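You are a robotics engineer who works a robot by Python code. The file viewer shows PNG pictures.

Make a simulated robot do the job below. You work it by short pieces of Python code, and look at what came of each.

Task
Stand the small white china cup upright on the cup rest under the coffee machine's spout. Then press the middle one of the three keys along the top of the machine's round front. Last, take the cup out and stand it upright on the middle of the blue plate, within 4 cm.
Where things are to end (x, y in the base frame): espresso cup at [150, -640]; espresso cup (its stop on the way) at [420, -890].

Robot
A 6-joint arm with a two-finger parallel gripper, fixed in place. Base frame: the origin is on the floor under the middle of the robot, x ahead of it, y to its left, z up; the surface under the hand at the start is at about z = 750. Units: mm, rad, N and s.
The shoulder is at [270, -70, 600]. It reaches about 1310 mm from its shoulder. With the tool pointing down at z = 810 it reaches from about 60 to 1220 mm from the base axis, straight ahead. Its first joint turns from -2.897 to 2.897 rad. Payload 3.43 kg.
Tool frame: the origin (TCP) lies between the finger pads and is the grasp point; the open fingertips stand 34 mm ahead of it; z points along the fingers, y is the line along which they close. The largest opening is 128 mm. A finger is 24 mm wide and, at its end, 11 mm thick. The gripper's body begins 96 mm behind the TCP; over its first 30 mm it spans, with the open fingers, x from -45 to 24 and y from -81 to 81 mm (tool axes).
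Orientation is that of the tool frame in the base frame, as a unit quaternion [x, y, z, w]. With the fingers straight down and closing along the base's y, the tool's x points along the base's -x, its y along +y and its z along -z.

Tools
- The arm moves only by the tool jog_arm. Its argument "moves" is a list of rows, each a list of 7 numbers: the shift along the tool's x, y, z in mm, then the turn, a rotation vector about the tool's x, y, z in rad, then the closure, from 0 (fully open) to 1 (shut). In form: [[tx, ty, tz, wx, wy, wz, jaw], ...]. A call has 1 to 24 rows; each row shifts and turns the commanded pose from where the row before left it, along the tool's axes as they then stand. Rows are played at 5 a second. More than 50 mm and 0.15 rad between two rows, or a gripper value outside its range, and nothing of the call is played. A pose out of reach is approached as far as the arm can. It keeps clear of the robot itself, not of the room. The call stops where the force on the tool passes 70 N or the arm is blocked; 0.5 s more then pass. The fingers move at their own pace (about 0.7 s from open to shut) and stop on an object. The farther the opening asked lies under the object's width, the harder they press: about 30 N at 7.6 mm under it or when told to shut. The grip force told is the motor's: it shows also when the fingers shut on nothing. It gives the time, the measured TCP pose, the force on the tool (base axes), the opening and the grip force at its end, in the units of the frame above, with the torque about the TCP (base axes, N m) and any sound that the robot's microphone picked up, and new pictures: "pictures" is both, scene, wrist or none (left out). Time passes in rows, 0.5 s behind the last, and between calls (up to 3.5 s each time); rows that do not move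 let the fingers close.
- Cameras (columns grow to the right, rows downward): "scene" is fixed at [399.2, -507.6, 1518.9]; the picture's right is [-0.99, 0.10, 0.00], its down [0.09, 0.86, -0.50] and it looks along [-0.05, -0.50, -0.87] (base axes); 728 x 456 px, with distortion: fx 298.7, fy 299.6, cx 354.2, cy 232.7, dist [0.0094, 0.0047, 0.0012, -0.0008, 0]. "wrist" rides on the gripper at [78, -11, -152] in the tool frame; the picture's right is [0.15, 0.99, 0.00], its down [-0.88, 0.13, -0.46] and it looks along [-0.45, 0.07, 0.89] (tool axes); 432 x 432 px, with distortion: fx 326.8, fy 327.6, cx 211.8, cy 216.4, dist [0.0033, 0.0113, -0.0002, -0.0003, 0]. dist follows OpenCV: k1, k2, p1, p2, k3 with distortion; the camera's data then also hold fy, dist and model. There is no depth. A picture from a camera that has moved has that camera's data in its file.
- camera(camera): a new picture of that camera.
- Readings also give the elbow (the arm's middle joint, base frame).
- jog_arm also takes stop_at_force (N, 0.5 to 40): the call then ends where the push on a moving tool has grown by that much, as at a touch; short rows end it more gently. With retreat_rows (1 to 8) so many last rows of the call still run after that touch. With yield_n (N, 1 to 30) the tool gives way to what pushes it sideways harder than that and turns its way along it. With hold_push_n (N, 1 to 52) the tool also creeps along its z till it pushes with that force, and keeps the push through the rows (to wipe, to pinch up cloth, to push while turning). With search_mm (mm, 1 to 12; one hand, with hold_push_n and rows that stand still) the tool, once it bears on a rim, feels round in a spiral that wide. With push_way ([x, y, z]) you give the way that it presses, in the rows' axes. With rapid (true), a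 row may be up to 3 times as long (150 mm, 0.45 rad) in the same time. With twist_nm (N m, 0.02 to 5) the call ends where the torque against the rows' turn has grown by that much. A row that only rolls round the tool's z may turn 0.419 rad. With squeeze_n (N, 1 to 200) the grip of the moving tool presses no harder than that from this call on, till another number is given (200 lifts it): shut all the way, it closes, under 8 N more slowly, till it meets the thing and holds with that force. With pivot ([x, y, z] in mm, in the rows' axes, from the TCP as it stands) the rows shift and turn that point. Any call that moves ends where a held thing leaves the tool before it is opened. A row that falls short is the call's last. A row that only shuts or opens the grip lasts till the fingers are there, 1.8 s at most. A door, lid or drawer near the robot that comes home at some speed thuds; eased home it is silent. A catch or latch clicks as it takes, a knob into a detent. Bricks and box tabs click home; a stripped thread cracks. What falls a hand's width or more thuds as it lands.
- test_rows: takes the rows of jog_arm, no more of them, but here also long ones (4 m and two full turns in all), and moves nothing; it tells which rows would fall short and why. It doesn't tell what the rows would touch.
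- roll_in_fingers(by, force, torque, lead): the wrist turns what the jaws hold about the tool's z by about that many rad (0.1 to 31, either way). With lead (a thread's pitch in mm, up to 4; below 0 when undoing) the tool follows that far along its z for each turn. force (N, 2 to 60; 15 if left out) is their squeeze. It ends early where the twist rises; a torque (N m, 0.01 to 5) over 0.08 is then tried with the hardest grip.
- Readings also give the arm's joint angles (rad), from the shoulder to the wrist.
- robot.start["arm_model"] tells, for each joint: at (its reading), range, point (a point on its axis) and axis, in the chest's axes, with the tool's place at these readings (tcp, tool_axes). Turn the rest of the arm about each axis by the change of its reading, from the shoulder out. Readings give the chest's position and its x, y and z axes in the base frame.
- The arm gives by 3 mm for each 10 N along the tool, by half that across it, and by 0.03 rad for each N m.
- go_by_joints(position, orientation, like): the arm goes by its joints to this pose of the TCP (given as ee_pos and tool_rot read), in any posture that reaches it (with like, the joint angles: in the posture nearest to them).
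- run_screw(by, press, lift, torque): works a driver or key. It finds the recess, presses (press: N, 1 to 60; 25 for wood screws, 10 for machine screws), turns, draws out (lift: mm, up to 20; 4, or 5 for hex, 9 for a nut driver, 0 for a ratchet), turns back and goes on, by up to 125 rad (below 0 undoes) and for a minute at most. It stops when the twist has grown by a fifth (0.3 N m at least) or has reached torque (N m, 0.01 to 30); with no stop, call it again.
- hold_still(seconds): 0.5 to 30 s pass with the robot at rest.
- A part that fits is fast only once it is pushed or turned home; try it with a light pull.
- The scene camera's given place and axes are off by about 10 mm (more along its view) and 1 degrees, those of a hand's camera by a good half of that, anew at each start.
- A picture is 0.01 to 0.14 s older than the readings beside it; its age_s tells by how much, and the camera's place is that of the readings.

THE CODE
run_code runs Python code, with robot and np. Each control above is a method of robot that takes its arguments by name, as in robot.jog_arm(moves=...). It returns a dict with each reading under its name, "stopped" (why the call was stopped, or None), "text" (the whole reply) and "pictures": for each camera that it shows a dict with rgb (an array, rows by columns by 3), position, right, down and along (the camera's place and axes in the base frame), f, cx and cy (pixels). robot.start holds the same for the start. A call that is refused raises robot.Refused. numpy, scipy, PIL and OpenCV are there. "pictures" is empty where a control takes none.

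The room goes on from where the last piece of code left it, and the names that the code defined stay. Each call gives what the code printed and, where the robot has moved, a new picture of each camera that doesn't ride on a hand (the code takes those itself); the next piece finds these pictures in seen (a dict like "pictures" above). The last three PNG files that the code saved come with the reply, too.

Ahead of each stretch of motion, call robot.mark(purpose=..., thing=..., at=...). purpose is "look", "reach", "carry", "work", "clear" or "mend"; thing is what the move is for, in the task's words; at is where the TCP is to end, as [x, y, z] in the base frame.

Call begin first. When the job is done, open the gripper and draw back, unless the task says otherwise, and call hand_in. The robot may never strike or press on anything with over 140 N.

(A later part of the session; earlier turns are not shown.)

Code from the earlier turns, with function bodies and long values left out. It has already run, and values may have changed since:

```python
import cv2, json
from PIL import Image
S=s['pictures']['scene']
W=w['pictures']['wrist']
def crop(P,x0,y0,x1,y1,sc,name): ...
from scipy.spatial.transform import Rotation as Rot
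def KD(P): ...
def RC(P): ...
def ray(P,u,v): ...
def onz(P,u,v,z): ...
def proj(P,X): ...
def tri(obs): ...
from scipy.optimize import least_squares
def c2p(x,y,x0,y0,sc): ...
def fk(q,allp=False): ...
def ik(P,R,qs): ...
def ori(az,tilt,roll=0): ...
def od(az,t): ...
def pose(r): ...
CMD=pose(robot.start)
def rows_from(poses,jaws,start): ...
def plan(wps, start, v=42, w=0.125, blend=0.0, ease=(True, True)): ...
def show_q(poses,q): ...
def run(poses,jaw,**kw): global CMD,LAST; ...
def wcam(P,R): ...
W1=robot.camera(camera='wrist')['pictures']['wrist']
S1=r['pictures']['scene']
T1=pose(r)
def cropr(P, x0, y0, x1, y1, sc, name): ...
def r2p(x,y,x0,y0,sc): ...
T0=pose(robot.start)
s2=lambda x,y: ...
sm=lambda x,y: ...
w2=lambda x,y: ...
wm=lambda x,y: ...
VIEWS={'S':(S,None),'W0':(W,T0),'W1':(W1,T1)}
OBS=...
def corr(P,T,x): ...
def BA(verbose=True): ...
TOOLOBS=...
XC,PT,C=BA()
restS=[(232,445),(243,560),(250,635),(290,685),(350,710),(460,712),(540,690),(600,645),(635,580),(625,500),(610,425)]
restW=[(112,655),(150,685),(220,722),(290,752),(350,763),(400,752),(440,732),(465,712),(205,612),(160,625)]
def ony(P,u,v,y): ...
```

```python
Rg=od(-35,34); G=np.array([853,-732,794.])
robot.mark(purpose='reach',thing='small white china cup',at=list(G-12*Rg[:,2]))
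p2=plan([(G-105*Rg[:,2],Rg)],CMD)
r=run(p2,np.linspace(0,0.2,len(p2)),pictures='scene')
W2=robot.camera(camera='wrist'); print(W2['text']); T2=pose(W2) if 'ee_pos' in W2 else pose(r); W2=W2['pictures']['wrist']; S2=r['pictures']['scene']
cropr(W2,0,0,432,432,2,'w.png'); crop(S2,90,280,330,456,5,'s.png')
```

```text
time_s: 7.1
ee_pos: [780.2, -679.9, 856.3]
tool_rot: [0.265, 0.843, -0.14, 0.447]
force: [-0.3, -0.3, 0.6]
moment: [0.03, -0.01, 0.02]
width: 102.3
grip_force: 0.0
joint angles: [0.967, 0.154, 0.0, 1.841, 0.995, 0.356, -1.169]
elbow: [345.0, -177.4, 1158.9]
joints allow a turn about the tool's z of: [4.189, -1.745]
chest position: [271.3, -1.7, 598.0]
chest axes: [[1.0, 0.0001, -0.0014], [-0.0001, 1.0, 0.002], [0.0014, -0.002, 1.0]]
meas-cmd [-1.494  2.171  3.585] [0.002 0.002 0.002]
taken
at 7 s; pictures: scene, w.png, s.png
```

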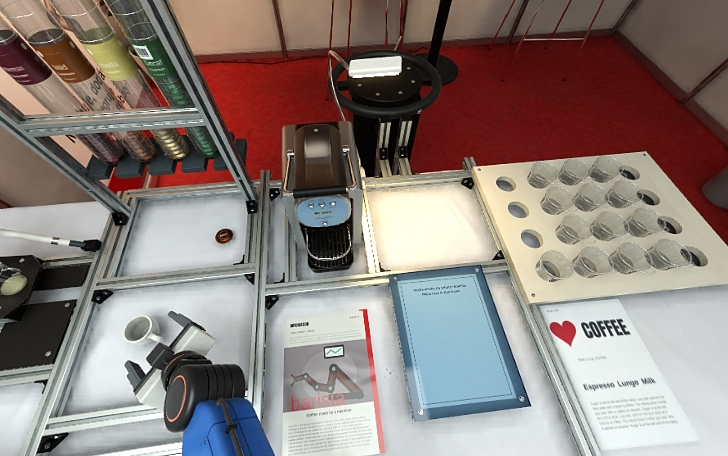

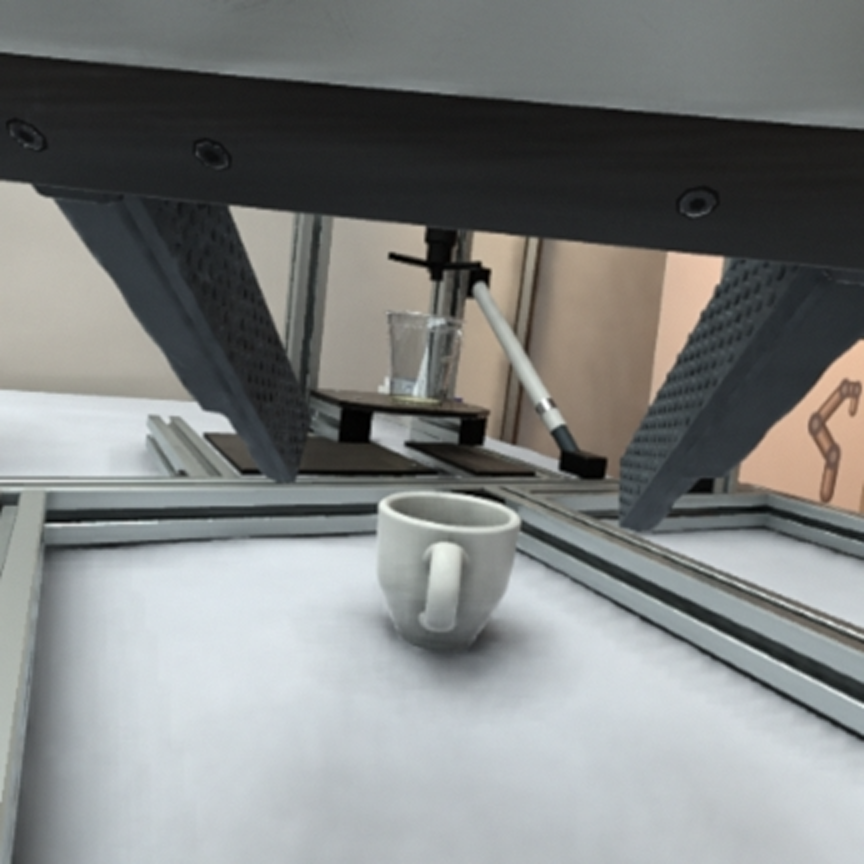

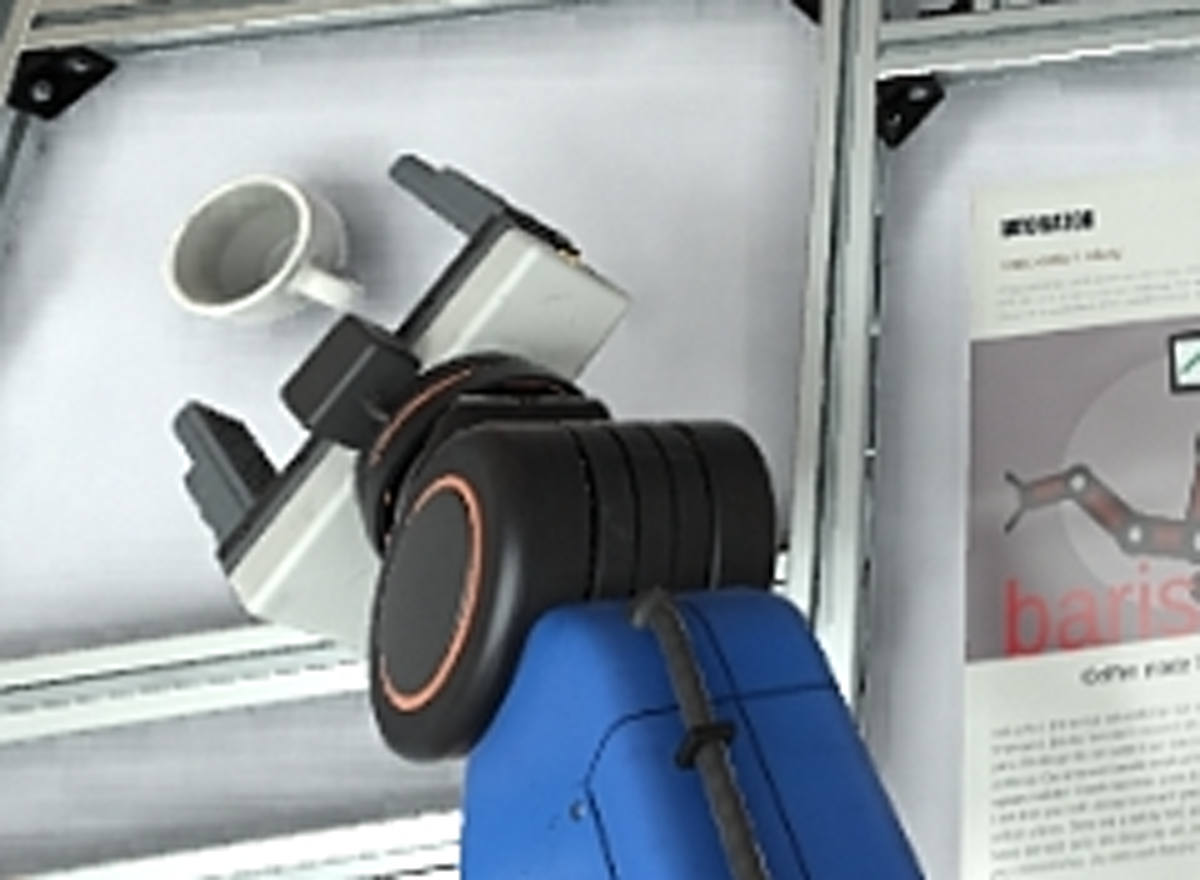

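```python
VIEWS['W2']=(W2,T2); OBS['cup']['W2']=w2(449.5,512.5)
TOOLOBS+= [('S',T2,(0,-56,33),c2p(400,163,90,280,5)),('S',T2,(0,56,33),c2p(184,412,90,280,5))]
XC,PT,C=BA()
for v,T,pt,uv in TOOLOBS[:5]+TOOLOBS[-2:]: print(proj(C[v],T[0]+T[1]@np.array(pt))[0]-uv)
def overlay(P,curves,box,sc,name,turn=True):
    x0,y0,x1,y1=box; im=P['rgb'][::-1,::-1] if turn else P['rgb']
    im=cv2.resize(np.ascontiguousarray(im[y0:y1,x0:x1]),None,fx=sc,fy=sc,interpolation=cv2.INTER_CUBIC)
    for X,col in curves:
        uv=proj(P,X)
        if turn: uv=431-uv
        for u,v in ((uv-[x0,y0]+.5)*sc-.5): cv2.circle(im,(int(round(u)),int(round(v))),2,col,-1)
    Image.fromarray(im).save(name)
def circ(c,r,n=36): a=np.linspace(0,2*np.pi,n,endpoint=False); return np.array(c)+np.stack([r*np.cos(a),r*np.sin(a),0*a],1)
c=PT['cup']
overlay(C['W2'],[(circ(c,30.5),(255,0,0)),(circ(c-[0,0,28],29),(0,160,0)),(circ(c-[0,0,56],17),(0,0,255))],(170,230,280,340),8,'c.png')
print(T2[1].T@(c-T2[0]))
```

```text
[-10.761  -2.463 -18.965  -0.013   0.004  -0.007   6.785   2.102  -7.71
  -0.012   0.002  -0.005]
kL [ 432.6 -853.6 1038.5] {'S': 0.1, 'W1': 0.1}
kM [ 411.8 -853.1 1039.2] {'S': 0.2, 'W1': 0.1}
kR [ 390.9 -852.7 1039.4] {'S': 0.0, 'W1': 0.0}
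kB [ 411.6 -853.   973.5] {'S': 0.1, 'W1': 0.1}
disp [ 411.5 -854.3 1009.6] {'S': 0.1, 'W1': 0.1}
cup [ 853.9 -725.5  808.1] {'S': 0.4, 'W1': 1.4, 'W2': 0.5}
caps [ 710.9 -982.1  757.2] {'S': 0.3, 'W1': 0.2}
mon [ 419.9 -636.2  754.3] {'S': 0.4, 'W0': 0.6, 'W1': 0.4}
j1 [ 489.4 -592.3  754.4] {'S': 0.2, 'W0': 0.3, 'W1': 0.2}
j2 [ 464.6 -569.   754.5] {'S': 0.5, 'W0': 0.3, 'W1': 0.3}
j4 [ 424.3 -600.5  754.4] {'S': 0.4, 'W0': 0.5}
g1 [ 536.6 -657.3  754.4] {'S': 0.3, 'W0': 0.3, 'W1': 0.3}
g2 [ 538.1 -528.3  754.6] {'S': 0.5, 'W0': 0.8, 'W1': 0.6}
red [ 331.3 -727.4  754.5] {'S': 0.1, 'W0': 0.1}
p1 [ 253.8 -786.3  790.4] {'S': 0.6, 'W0': 0.5, 'W1': 0.3}
p2 [  38.6 -785.5  790.7] {'S': 0.1, 'W0': 0.1}
p3 [  38.8 -496.5  788.6] {'S': 0.6, 'W0': 0.5}
p4 [ 253.1 -496.6  790.2] {'S': 0.2, 'W0': 0.2}
[0.769 2.327]
[-0.793 -0.829]
[-1.147  0.629]
[ 1.199 -1.186]
[1.551 1.21 ]
[0.189 1.303]
[0.771 0.419]
[-8.641  4.636 98.701]
at 7 s; pictures: c.png
```

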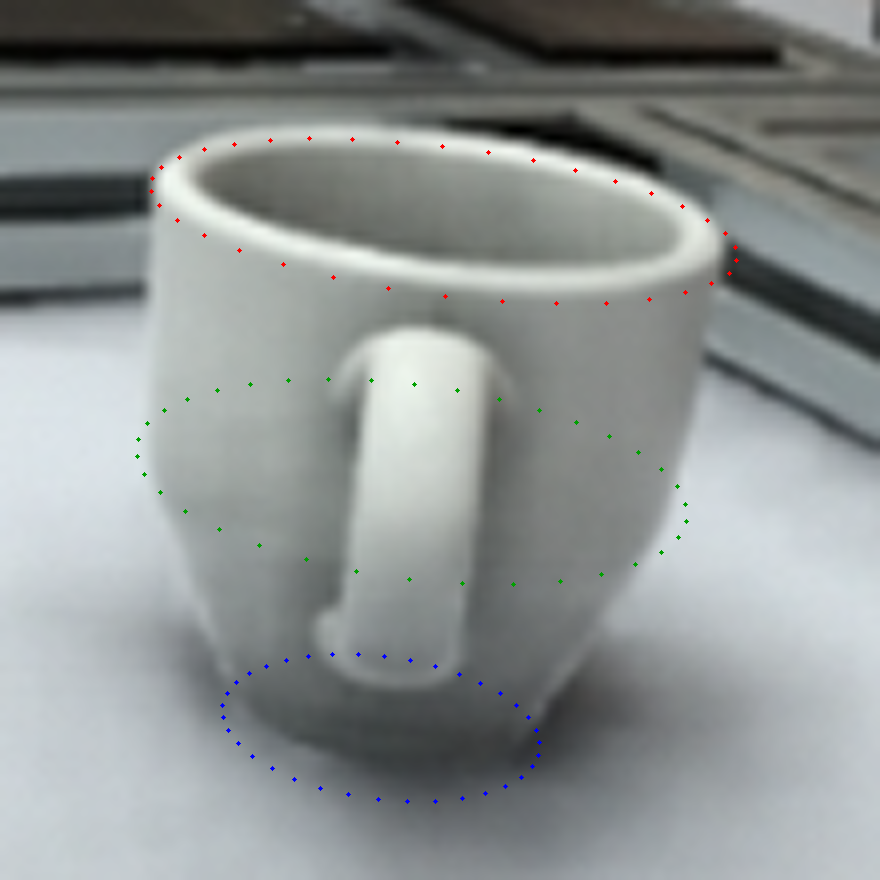

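```python
CMD=(T2[0].copy(),CMD[1])
G=np.array([854.5,-726.3,795.]); Pg=G-12*Rg[:,2]
robot.mark(purpose='reach',thing='small white china cup',at=list(Pg))
p3=plan([(Pg,Rg)],CMD,v=24)
poses=p3+[p3[-1]]*2
r=run(poses,[0.2]*(len(p3)+1)+[1.0],squeeze_n=20,pictures='scene')
W3=robot.camera(camera='wrist')['pictures']['wrist']; T3=pose(r); S3=r['pictures']['scene']
cropr(W3,0,0,432,432,2,'w.png'); crop(S3,90,280,250,420,6,'s.png')
```

```text
time_s: 10.5
ee_pos: [846.7, -719.8, 802.8]
tool_rot: [0.265, 0.843, -0.14, 0.447]
force: [1.2, 0.7, 0.3]
mean force: [0.1, 0.07, -0.15]
moment: [0.01, -0.02, 0.02]
width: 60.3
grip_force: 12.7
joint angles: [0.92, 0.304, 0.0, 1.751, 1.107, 0.29, -1.267]
elbow: [398.8, -238.8, 1132.4]
joints allow a turn about the tool's z of: [4.363, -1.745]
chest position: [271.3, -1.8, 598.0]
chest axes: [[1.0, 0.0, -0.0016], [0.0, 1.0, 0.0023], [0.0016, -0.0023, 1.0]]
meas-cmd [0.349 0.794 1.09 ] [0.002 0.002 0.002]
at 11 s; pictures: scene, w.png, s.png
```

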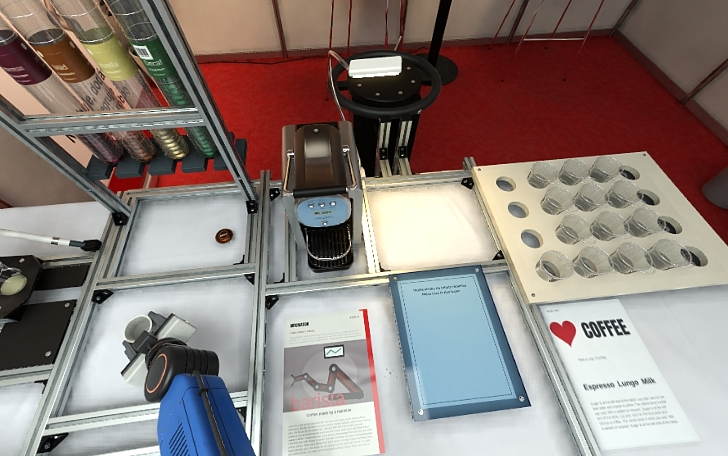

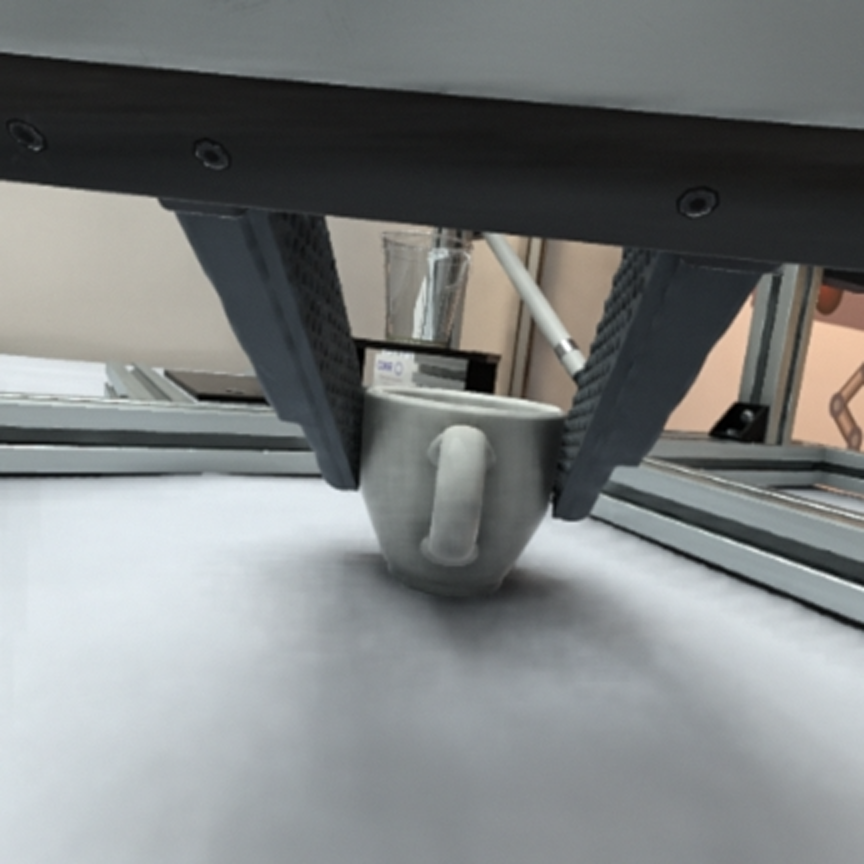

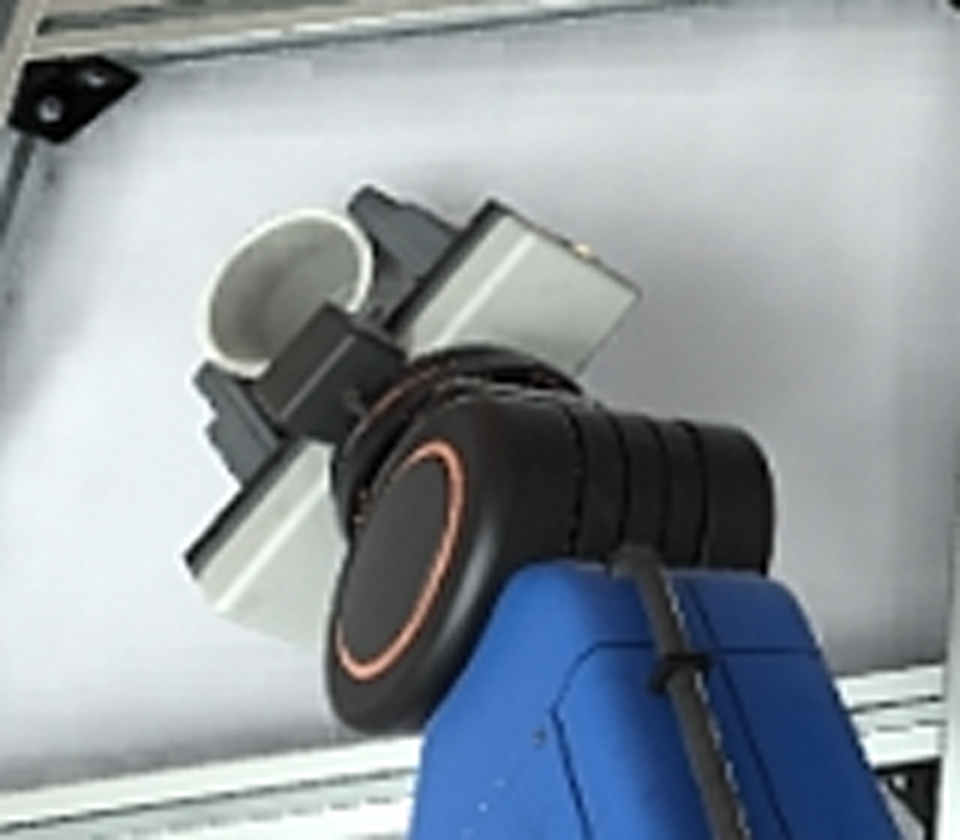

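```python
Rm=od(-90,34)
p4=plan([(CMD[0]+[0,0,75],Rg),((412,-765,905),Rm)],CMD,v=38,blend=1.0)
q=show_q(p4,r['joint angles'])
print(robot.test_rows(moves=rows_from(p4,[1]*len(p4),CMD))['text'])
C3=corr(W3,T3,XC)
for Cc,a,b in [(C['W2'],r2p(153,182,170,230,8),r2p(724,243,170,230,8)),(C3,w2(364,390),w2(567,412))]:
    o,d1=ray(Cc,*a);_,d2=ray(Cc,*b); ang=np.arccos(d1@d2); d=(d1+d2)/np.linalg.norm(d1+d2)
    for rad in (30,30.5,31): print(rad,o+d*rad/np.sin(ang/2))
cropr(W3,165,180,305,310,6,'c.png')
```

```text
[ 846. -721.  814.] [ 0.918  0.302  1.734  1.046  0.294 -1.202] wrist [ 676. -601.  954.] elb [ 399. -239. 1133.]
[ 846. -721.  839.] [ 0.918  0.287  1.701  0.922  0.321 -1.072] wrist [ 676. -601.  979.] elb [ 394. -233. 1136.]
[ 834. -722.  871.] [ 0.926  0.257  1.676  0.774  0.343 -0.908] wrist [ 667. -598. 1011.] elb [ 383. -221. 1142.]
[ 800. -725.  880.] [ 0.948  0.218  1.711  0.677  0.314 -0.786] wrist [ 643. -589. 1020.] elb [ 367. -206. 1149.]
[ 765. -729.  882.] [ 0.972  0.182  1.754  0.576  0.279 -0.66 ] wrist [ 619. -581. 1022.] elb [ 353. -192. 1155.]
[ 730. -732.  884.] [ 0.997  0.149  1.792  0.446  0.251 -0.506] wrist [ 596. -574. 1025.] elb [ 340. -178. 1159.]
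[ 695. -736.  887.] [ 1.023  0.119  1.825  0.286  0.231 -0.322] wrist [ 573. -567. 1027.] elb [ 328. -166. 1163.]
[ 660. -740.  889.] [ 1.051  0.092  1.853  0.106  0.22  -0.119] wrist [ 551. -562. 1029.] elb [ 318. -154. 1166.]
[ 625. -743.  891.] [ 1.08   0.067  1.878 -0.078  0.22   0.088] wrist [ 530. -558. 1031.] elb [ 309. -143. 1168.]
[ 589. -747.  893.] [ 1.111  0.046  1.898 -0.25   0.228  0.282] wrist [ 510. -555. 1034.] elb [ 301. -133. 1170.]
[ 554. -750.  896.] [ 1.143  0.027  1.915 -0.398  0.244  0.451] wrist [ 490. -553. 1036.] elb [ 295. -124. 1171.]
[ 519. -754.  898.] [ 1.176  0.011  1.927 -0.519  0.265  0.593] wrist [ 470. -552. 1038.] elb [ 289. -117. 1172.]
[ 484. -758.  900.] [ 1.211 -0.001  1.936 -0.616  0.29   0.709] wrist [ 451. -552. 1041.] elb [ 285. -111. 1172.]
[ 449. -761.  903.] [ 1.247 -0.011  1.942 -0.692  0.316  0.804] wrist [ 432. -554. 1043.] elb [ 282. -106. 1173.]
[ 424. -764.  904.] [ 1.273 -0.015  1.943 -0.735  0.336  0.861] wrist [ 419. -556. 1045.] elb [ 280. -104. 1173.]
[ 412. -765.  905.] [ 1.287 -0.017  1.944 -0.755  0.346  0.886] wrist [ 412. -557. 1045.] elb [ 280. -103. 1173.]
every row is in reach
30 [ 856.892 -726.717  807.187]
30.5 [ 860.695 -729.08   806.046]
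31 [ 864.497 -731.443  804.906]
30 [ 858.202 -729.036  805.08 ]
30.5 [ 860.943 -730.759  804.821]
31 [ 863.684 -732.482  804.562]
at 11 s; pictures: scene, c.png
```

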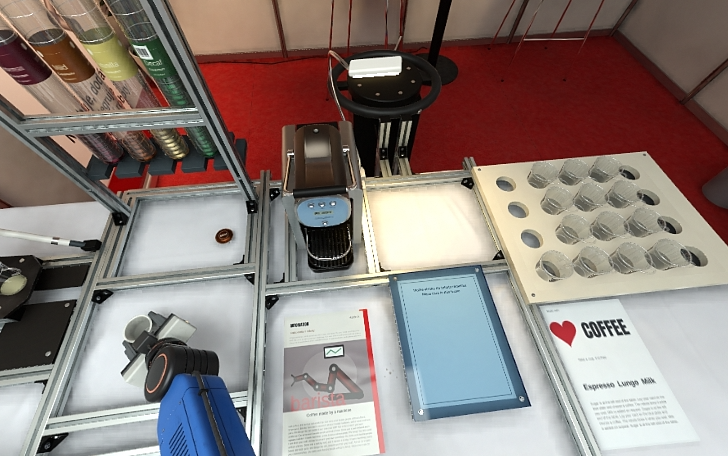

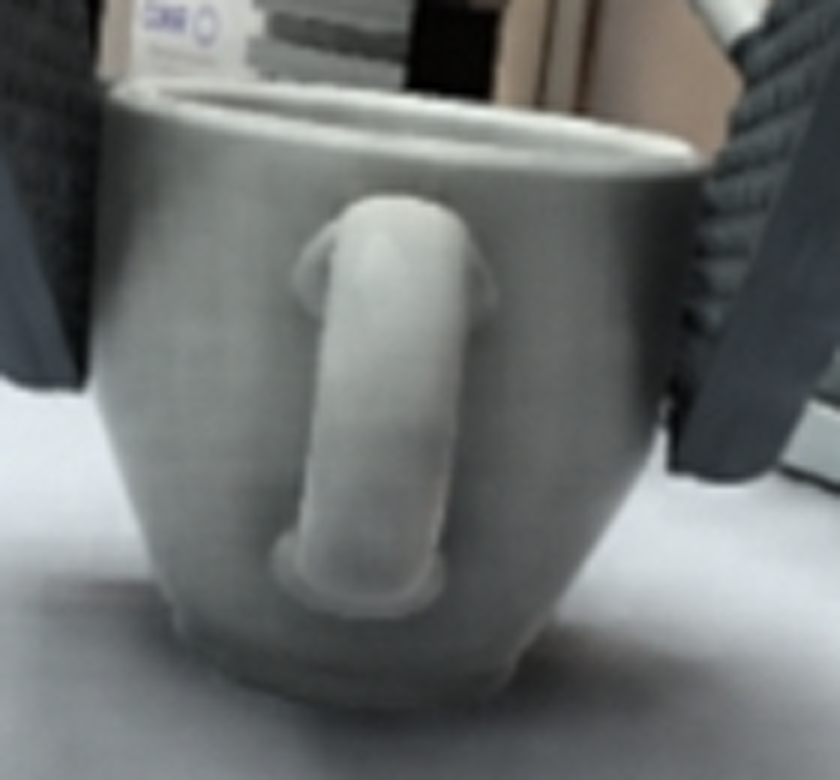

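```python
robot.mark(purpose='carry',thing='small white china cup',at=[413,-873,887])
p4=plan([(CMD[0]+[0,0,75],Rg),((413,-770,908),Rm)],CMD,v=34,blend=1.0)
r=run(p4,1.0,pictures='scene')
W4=robot.camera(camera='wrist')['pictures']['wrist']; T4=pose(r); S4=r['pictures']['scene']
cropr(W4,0,0,432,432,2,'w.png'); crop(S4,260,180,400,340,6,'s.png'); cropr(W4,165,180,305,310,6,'c.png')
```

```text
time_s: 14.6
ee_pos: [411.9, -771.7, 907.1]
tool_rot: [0.624, 0.624, -0.332, 0.333]
force: [0.2, 0.1, -0.8]
moment: [0.04, 0.01, 0.02]
width: 60.1
grip_force: 17.6
joint angles: [1.292, -0.016, 0.0, 1.932, -0.731, 0.346, 0.86]
elbow: [279.6, -101.1, 1174.8]
joints allow a turn about the tool's z of: [2.094, -3.84]
chest position: [271.1, -1.6, 598.1]
chest axes: [[1.0, 0.0, -0.0012], [0.0, 1.0, 0.0019], [0.0012, -0.0019, 1.0]]
meas-cmd [-1.1 -1.7 -0.9] [-0.002 -0.001  0.001]
at 15 s; pictures: scene, w.png, s.png, c.png
```

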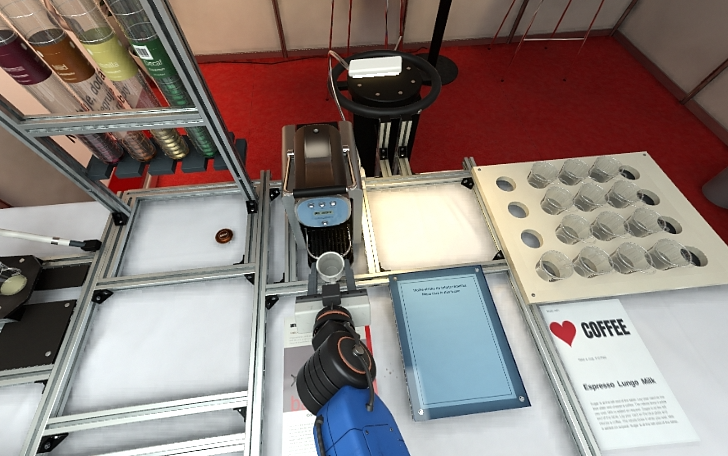

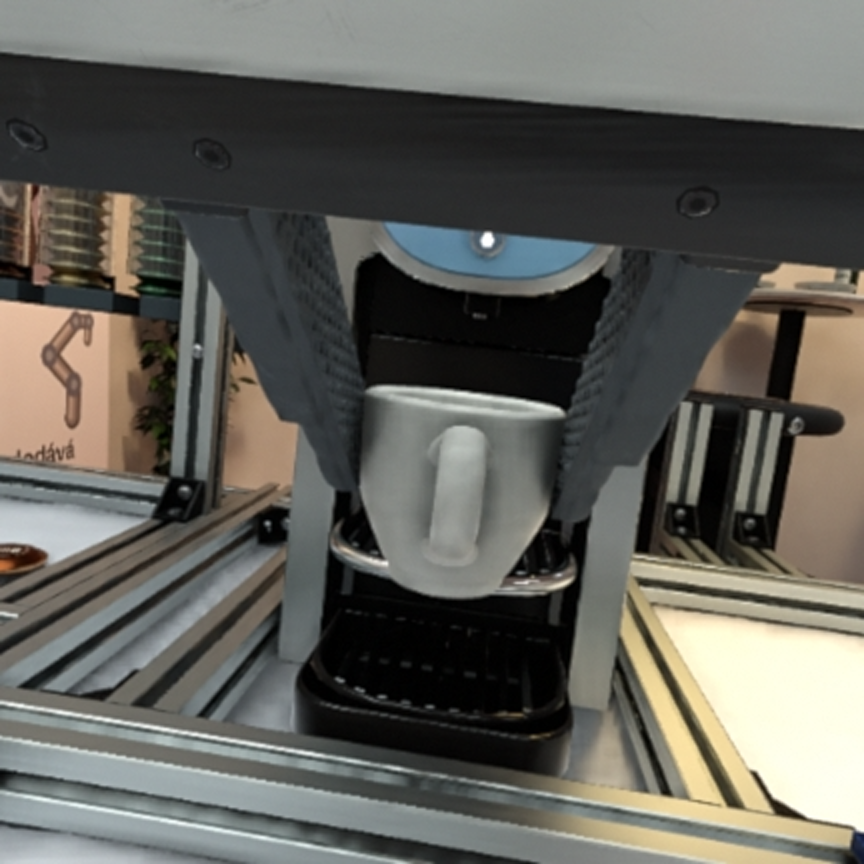

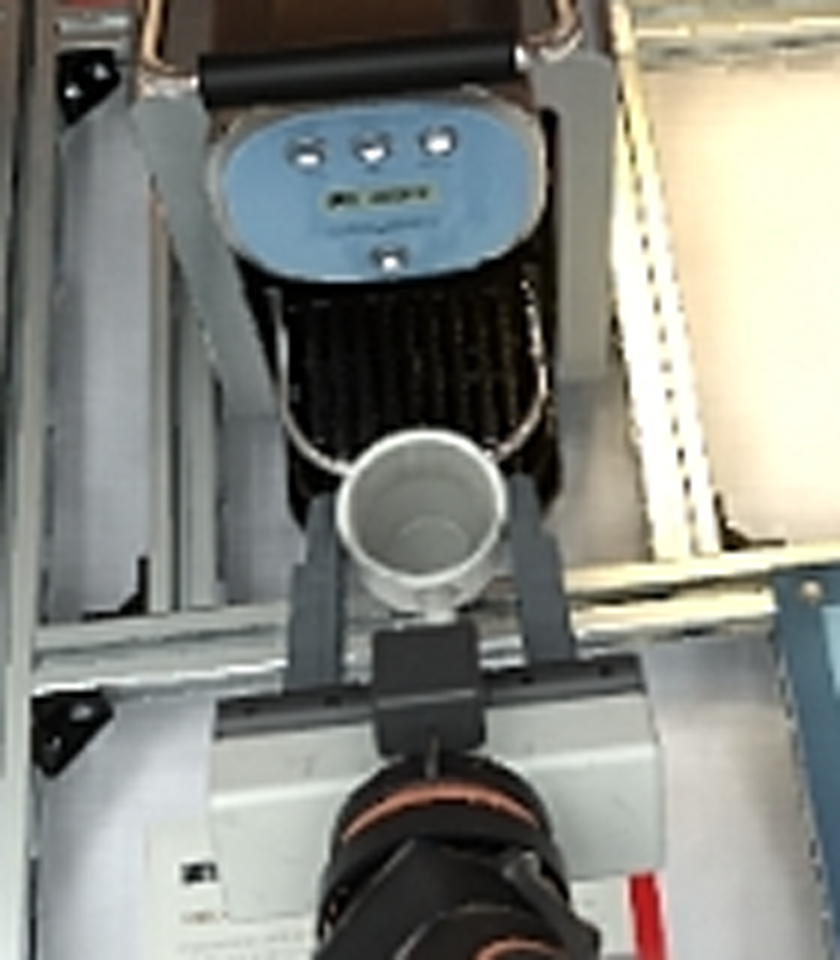

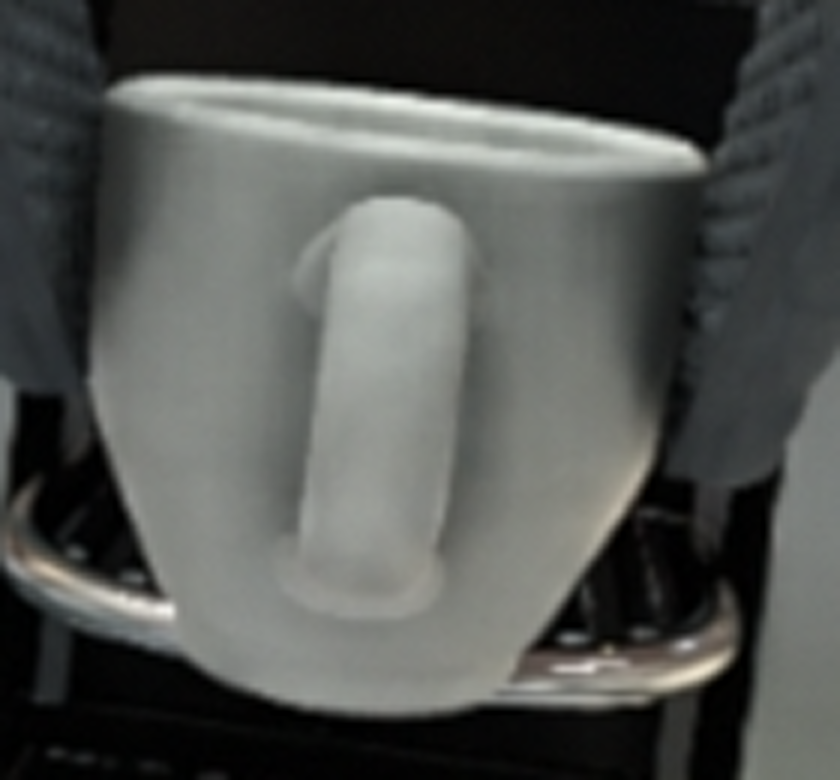

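```python
VIEWS['W4']=(W4,T4); OBS['kB']['W4']=w2(487,240.5)
OBS['pilR']={'S':sm(663,570),'W1':wm(452,975),'W4':w2(569,706)}
TOOLOBS+= [('S',T4,(-10.7,-35,34),c2p(519,475,260,180,6)),('S',T4,(-10.7,35,34),c2p(324,495,260,180,6))]*2
XC,PT,C=BA()
for v,T,pt,uv in TOOLOBS[:5]+TOOLOBS[-6:-2]: print(proj(C[v],T[0]+T[1]@np.array(pt))[0]-uv)
for y in (-875,-888,-900): print('spout',ony(C['W4'],*w2(480,317),y))
print('front low',ony(C['W4'],*w2(483,292),-858))
print('cup now',onz(C['S'],*c2p(421,507,260,180,6),T4[0][2]+3.5), tri([(C['S'],*c2p(421,507,260,180,6)),(C['W4'],*r2p(405,125,165,180,6))]))
rs=lambda z:np.array([onz(C['S'],*sm(*a),z) for a in restS])
print(rs(835).round().T)
Wb=dict(C['W4']); Wb['rgb']=(255*(W4['rgb']/255.)**.55).astype(np.uint8)
overlay(Wb,[(rs(830),(255,0,0)),(rs(835),(0,255,0)),(rs(840),(0,120,255))],(150,100,320,320),5,'a.png')
Wb=dict(C['W1']); Wb['rgb']=(255*(W1['rgb']/255.)**.55).astype(np.uint8)
overlay(Wb,[(rs(830),(255,0,0)),(rs(835),(0,255,0)),(rs(840),(0,120,255)),([ony(C['W4'],*w2(480,317),y) for y in (-875,-888,-900)],(255,255,0))],(270,180,400,330),6,'b.png')
```

```text
[ -7.676 -11.091 -13.662  -0.001   0.006  -0.008   7.002   2.015  -8.491
  -0.012   0.003  -0.003]
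kL [ 434.3 -857.5 1038.8] {'S': 0.1, 'W1': 0.1}
kM [ 413.4 -857.1 1039.5] {'S': 0.2, 'W1': 0.1}
kR [ 392.3 -856.8 1039.7] {'S': 0.1, 'W1': 0.1}
kB [ 414.3 -859.6  969.8] {'S': 0.7, 'W1': 2.3, 'W4': 0.4}
disp [ 413.  -858.1 1009.6] {'S': 0.2, 'W1': 0.1}
cup [ 856.6 -727.3  807.2] {'S': 0.3, 'W1': 1.0, 'W2': 0.4}
caps [ 711.4 -982.4  756.5] {'S': 0.1, 'W1': 0.1}
mon [ 421.2 -636.9  752.3] {'S': 0.4, 'W0': 0.5, 'W1': 0.4}
j1 [ 491.3 -592.9  752.4] {'S': 0.1, 'W0': 0.1, 'W1': 0.1}
j2 [ 466.3 -569.3  752.5] {'S': 0.5, 'W0': 0.2, 'W1': 0.3}
j4 [ 425.6 -601.1  752.4] {'S': 0.4, 'W0': 0.5}
g1 [ 538.7 -658.3  752.4] {'S': 0.3, 'W0': 0.3, 'W1': 0.3}
g2 [ 540.5 -528.3  752.6] {'S': 0.4, 'W0': 0.9, 'W1': 0.6}
red [ 331.9 -728.5  752.5] {'S': 0.1, 'W0': 0.1}
p1 [ 253.5 -787.4  789.1] {'S': 0.6, 'W0': 0.4, 'W1': 0.2}
p2 [  37.8 -786.3  789.5] {'S': 0.4, 'W0': 0.2}
p3 [  38.4 -496.6  791.5] {'S': 0.4, 'W0': 0.4}
p4 [ 253.2 -496.6  789.6] {'S': 0.2, 'W0': 0.2}
pilR [ 345.3 -920.5  748.9] {'S': 0.5, 'W1': 0.4, 'W4': 0.3}
[1.576 4.004]
[-0.926 -1.017]
[-1.361  0.526]
[ 1.756 -1.059]
[2.099 1.461]
[1.052 1.983]
[2.104 1.166]
[-1.382 -0.416]
[-0.187 -0.617]
spout [ 414.168 -875.     940.275]
spout [ 414.666 -888.     940.942]
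spout [ 415.126 -900.     941.558]
front low [ 413.53  -858.     949.303]
cup now [ 410.779 -789.395  910.6  ] (array([ 411.608, -789.475,  910.352]), [np.float64(0.8214365500215758), np.float64(0.8214365500216092)])
[[ 469.  468.  466.  456.  440.  410.  388.  370.  358.  358.  360.]
 [-930. -892. -868. -851. -842. -838. -842. -854. -873. -900. -925.]
 [ 835.  835.  835.  835.  835.  835.  835.  835.  835.  835.  835.]]
at 15 s; pictures: a.png, b.png
```

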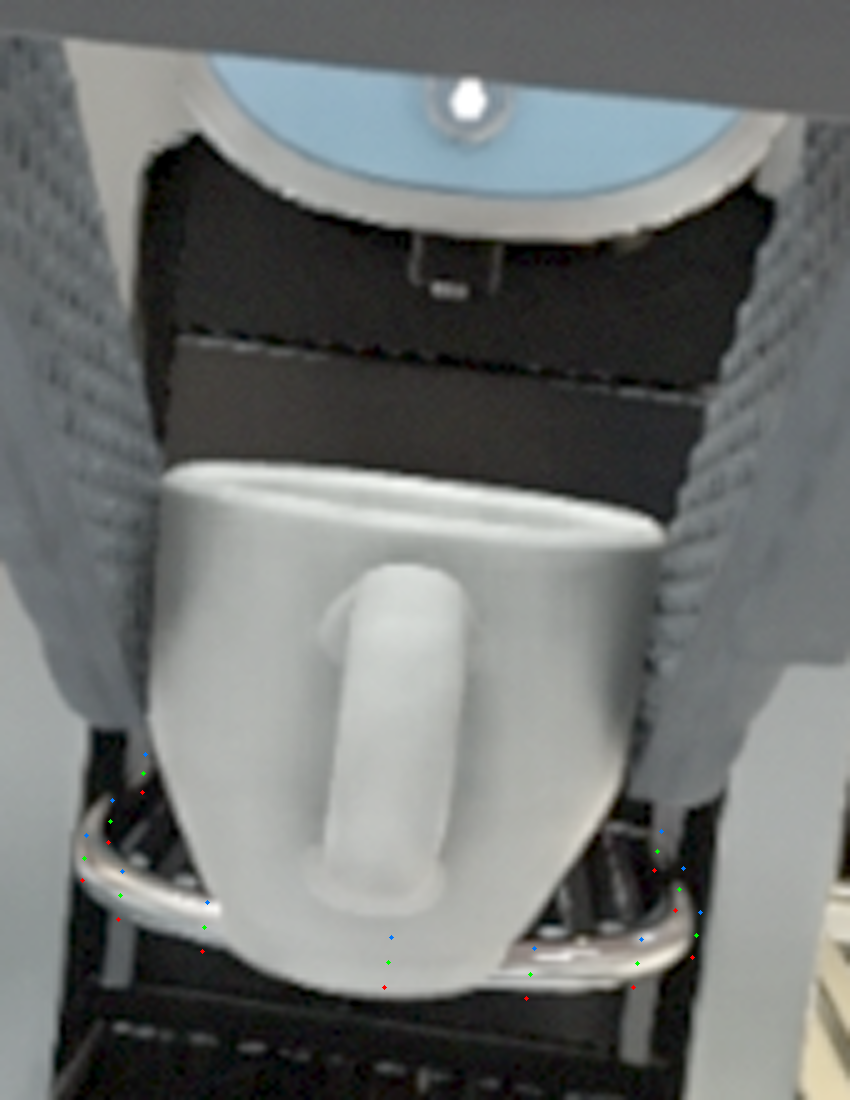

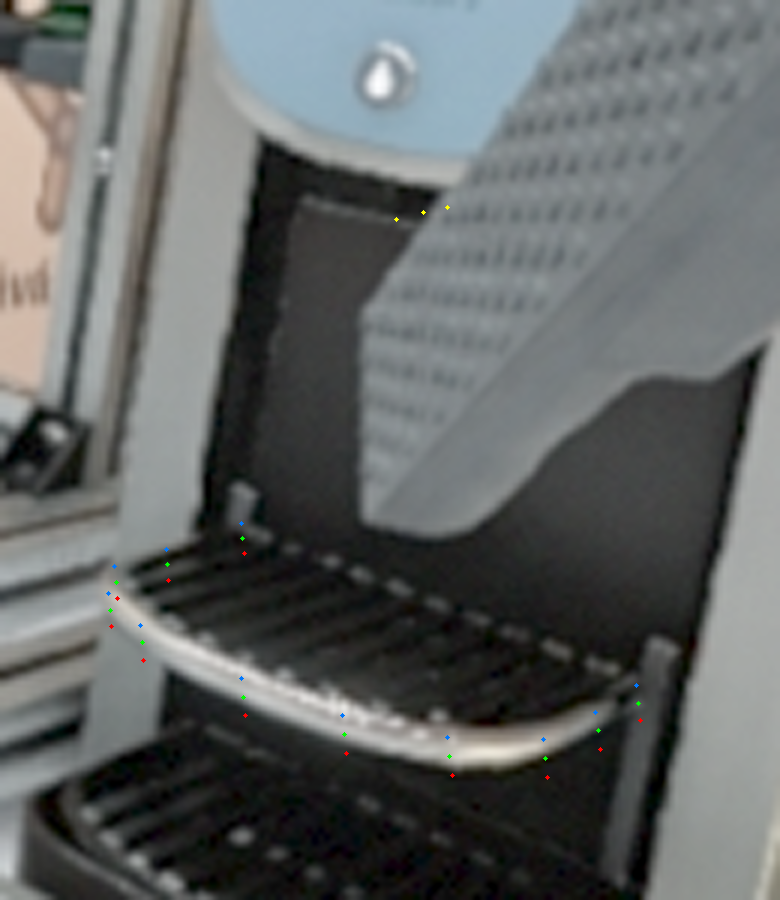

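```python
CMD=(T4[0].copy(),CMD[1])
robot.mark(purpose='carry',thing='small white china cup',at=[415,-871,891])
r=run(plan([((415,-860,905),Rm),((415,-871,898),Rm)],CMD,v=22,blend=.5),1.0)
pz=[(np.array([415,-871,z]),Rm) for z in np.arange(896.5,882,-1.5)]
r=run(pz,1.0,stop_at_force=2.5,pictures='scene')
W5=robot.camera(camera='wrist')['pictures']['wrist']; T5=pose(r); S5=r['pictures']['scene']
cropr(W5,0,0,432,432,2,'w.png'); crop(S5,260,180,400,340,6,'s.png'); cropr(W5,165,180,305,310,6,'c.png')
```

```text
time_s: 16.4
ee_pos: [417.3, -869.8, 897.8]
tool_rot: [0.624, 0.624, -0.331, 0.334]
force: [-0.1, 0.4, -1.3]
moment: [0.03, 0.0, -0.01]
width: 60.1
grip_force: 17.5
joint angles: [1.33, 0.154, 0.0, 1.754, -0.644, 0.33, 0.756]
elbow: [295.3, -198.3, 1160.8]
joints allow a turn about the tool's z of: [2.269, -3.665]
chest position: [271.1, -1.9, 598.1]
chest axes: [[1.0, 0.0, -0.0012], [0.0, 1.0, 0.0023], [0.0012, -0.0023, 1.0]]
meas-cmd [ 2.3  1.2 -0.2] [-0.002 -0.004  0.002]
time_s: 17.9
ee_pos: [417.6, -870.6, 894.0]
tool_rot: [0.623, 0.624, -0.333, 0.334]
force: [0.5, -1.2, 0.5]
moment: [-0.05, -0.03, 0.01]
width: 60.1
grip_force: 17.2
joint angles: [1.33, 0.154, 0.0, 1.761, -0.663, 0.321, 0.773]
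elbow: [301.6, -197.9, 1160.4]
joints allow a turn about the tool's z of: [2.269, -3.84]
chest position: [271.1, -1.9, 598.1]
chest axes: [[1.0, 0.0, -0.0012], [0.0, 1.0, 0.0023], [0.0012, -0.0023, 1.0]]
stopped in row 5: the force on the tool changed by as much as was asked; the commanded pose now lies on the row's line, as far along as the tool got
at 18 s; pictures: scene, w.png, s.png, c.png
```

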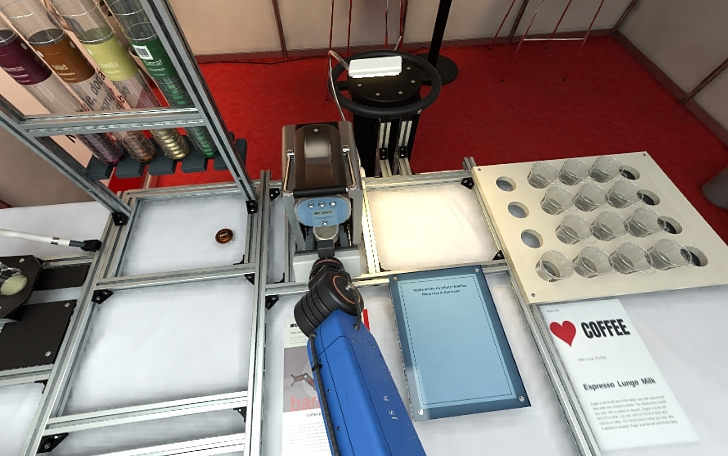

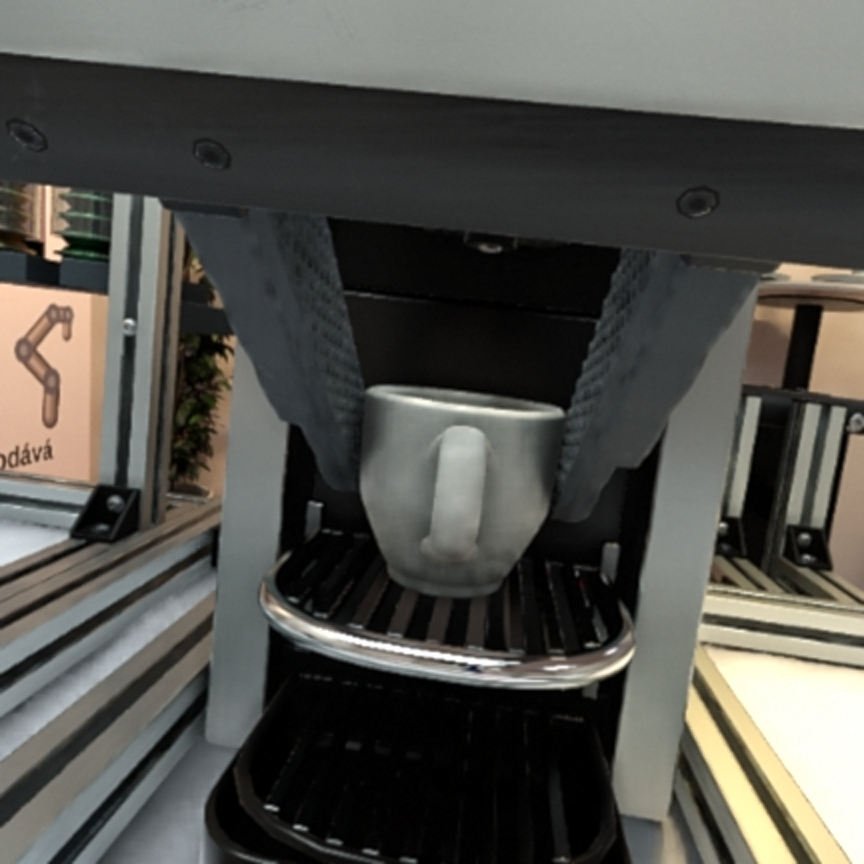

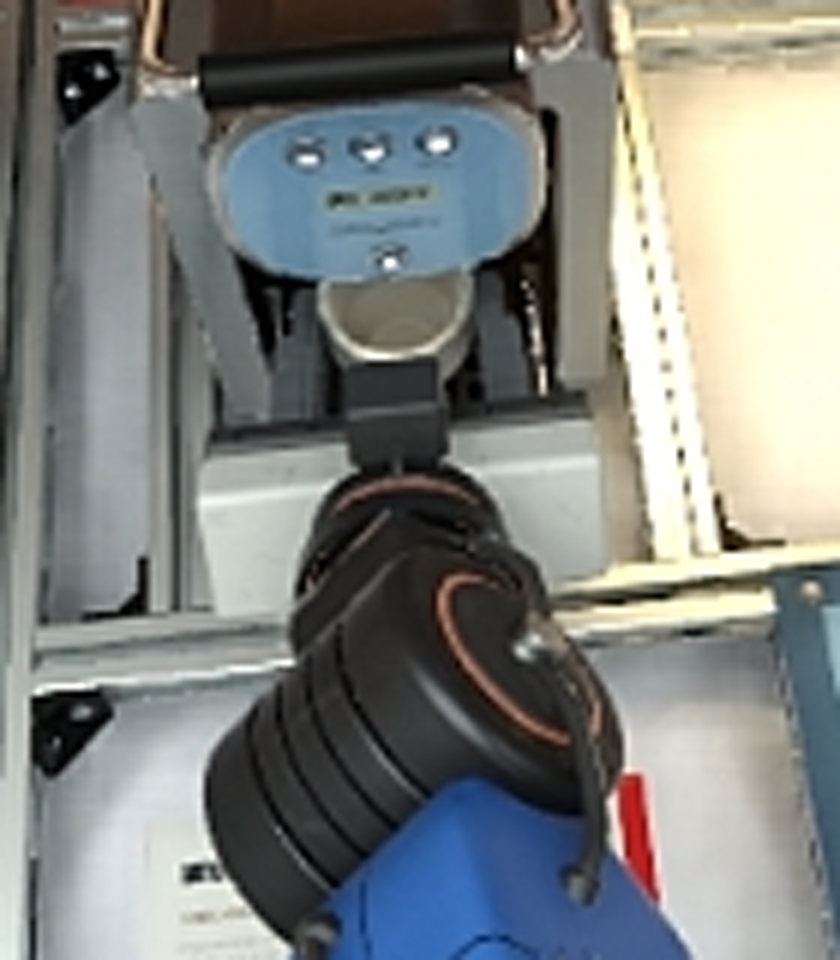

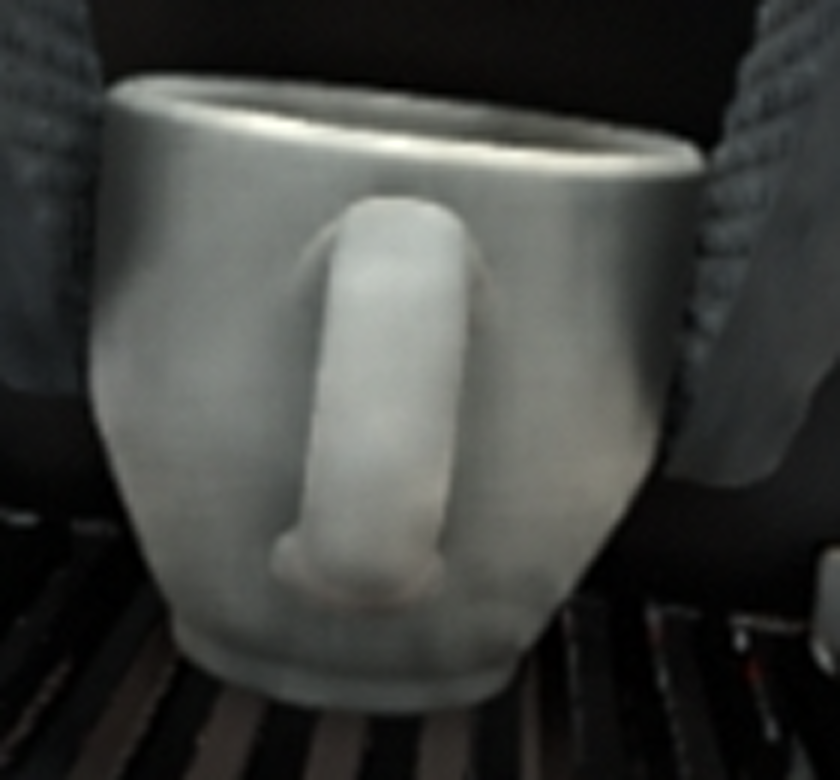

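```python
C5=corr(W5,T5,XC)
cup5=T5[0]+T5[1]@T4[1].T@(np.array([411.6,-789.4,910.4])-T4[0])
sp=tri([(C['W4'],*w2(480,316.5)),(C5,*w2(489,248))]); print('cup',cup5,'spout',sp,ony(C5,*w2(489,248),-888))
assert np.linalg.norm((sp[0]-cup5)[:2])<14
CMD=(T5[0].copy(),Rm)
J=1-84/128
robot.mark(purpose='clear',thing='small white china cup',at=[416,-803,912])
r=run([CMD],J)
robot.mark(purpose='reach',thing='middle key of the coffee machine',at=[414,-818,1047])
p6=plan([((417,-800,905),Rm),((414,-785,1047),Rm)],CMD,v=30,blend=.8)
n=len(p6); jaws=[J if p[2]<945 else 1-60/128 for p,_ in p6]
r=run(p6,jaws,pictures='scene')
W6=robot.camera(camera='wrist')['pictures']['wrist']; T6=pose(r); S6=r['pictures']['scene']
cropr(W6,0,0,432,432,2,'w.png'); crop(S6,260,180,400,340,6,'s.png'); cropr(W6,175,160,295,280,7,'c.png')
```

```text
cup [ 417.324 -888.29   897.356] spout (array([ 413.985, -862.929,  939.85 ]), [np.float64(0.2543408874210321), np.float64(0.25434088742094224)]) [ 415.258 -888.     943.686]
Traceback (most recent call last):
  File "code16", line 5, in <module>
    assert np.linalg.norm((sp[0]-cup5)[:2])<14
           ^^^^^^^^^^^^^^^^^^^^^^^^^^^^^^^^^^^
AssertionError
at 18 s; pictures: none, as the robot has not moved
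```

```python
def bright(P,g=.5):
    d=dict(P); d['rgb']=(255*(P['rgb']/255.)**g).astype(np.uint8); return d
W5a=dict(W5); W5a['rgb']=np.mean([robot.camera(camera='wrist')['pictures']['wrist']['rgb'] for _ in range(4)],0)
cropr(bright(W4),220,135,260,170,20,'a.png'); cropr(bright(W5a),225,105,265,140,20,'b.png'); cropr(bright(W1),315,195,360,230,18,'c.png')
print(C['W4']['position'],C5['position'])
```

```text
[ 403.309 -591.546  925.726] [ 407.195 -689.547  913.29 ]
at 18 s; pictures: a.png, b.png, c.png
```

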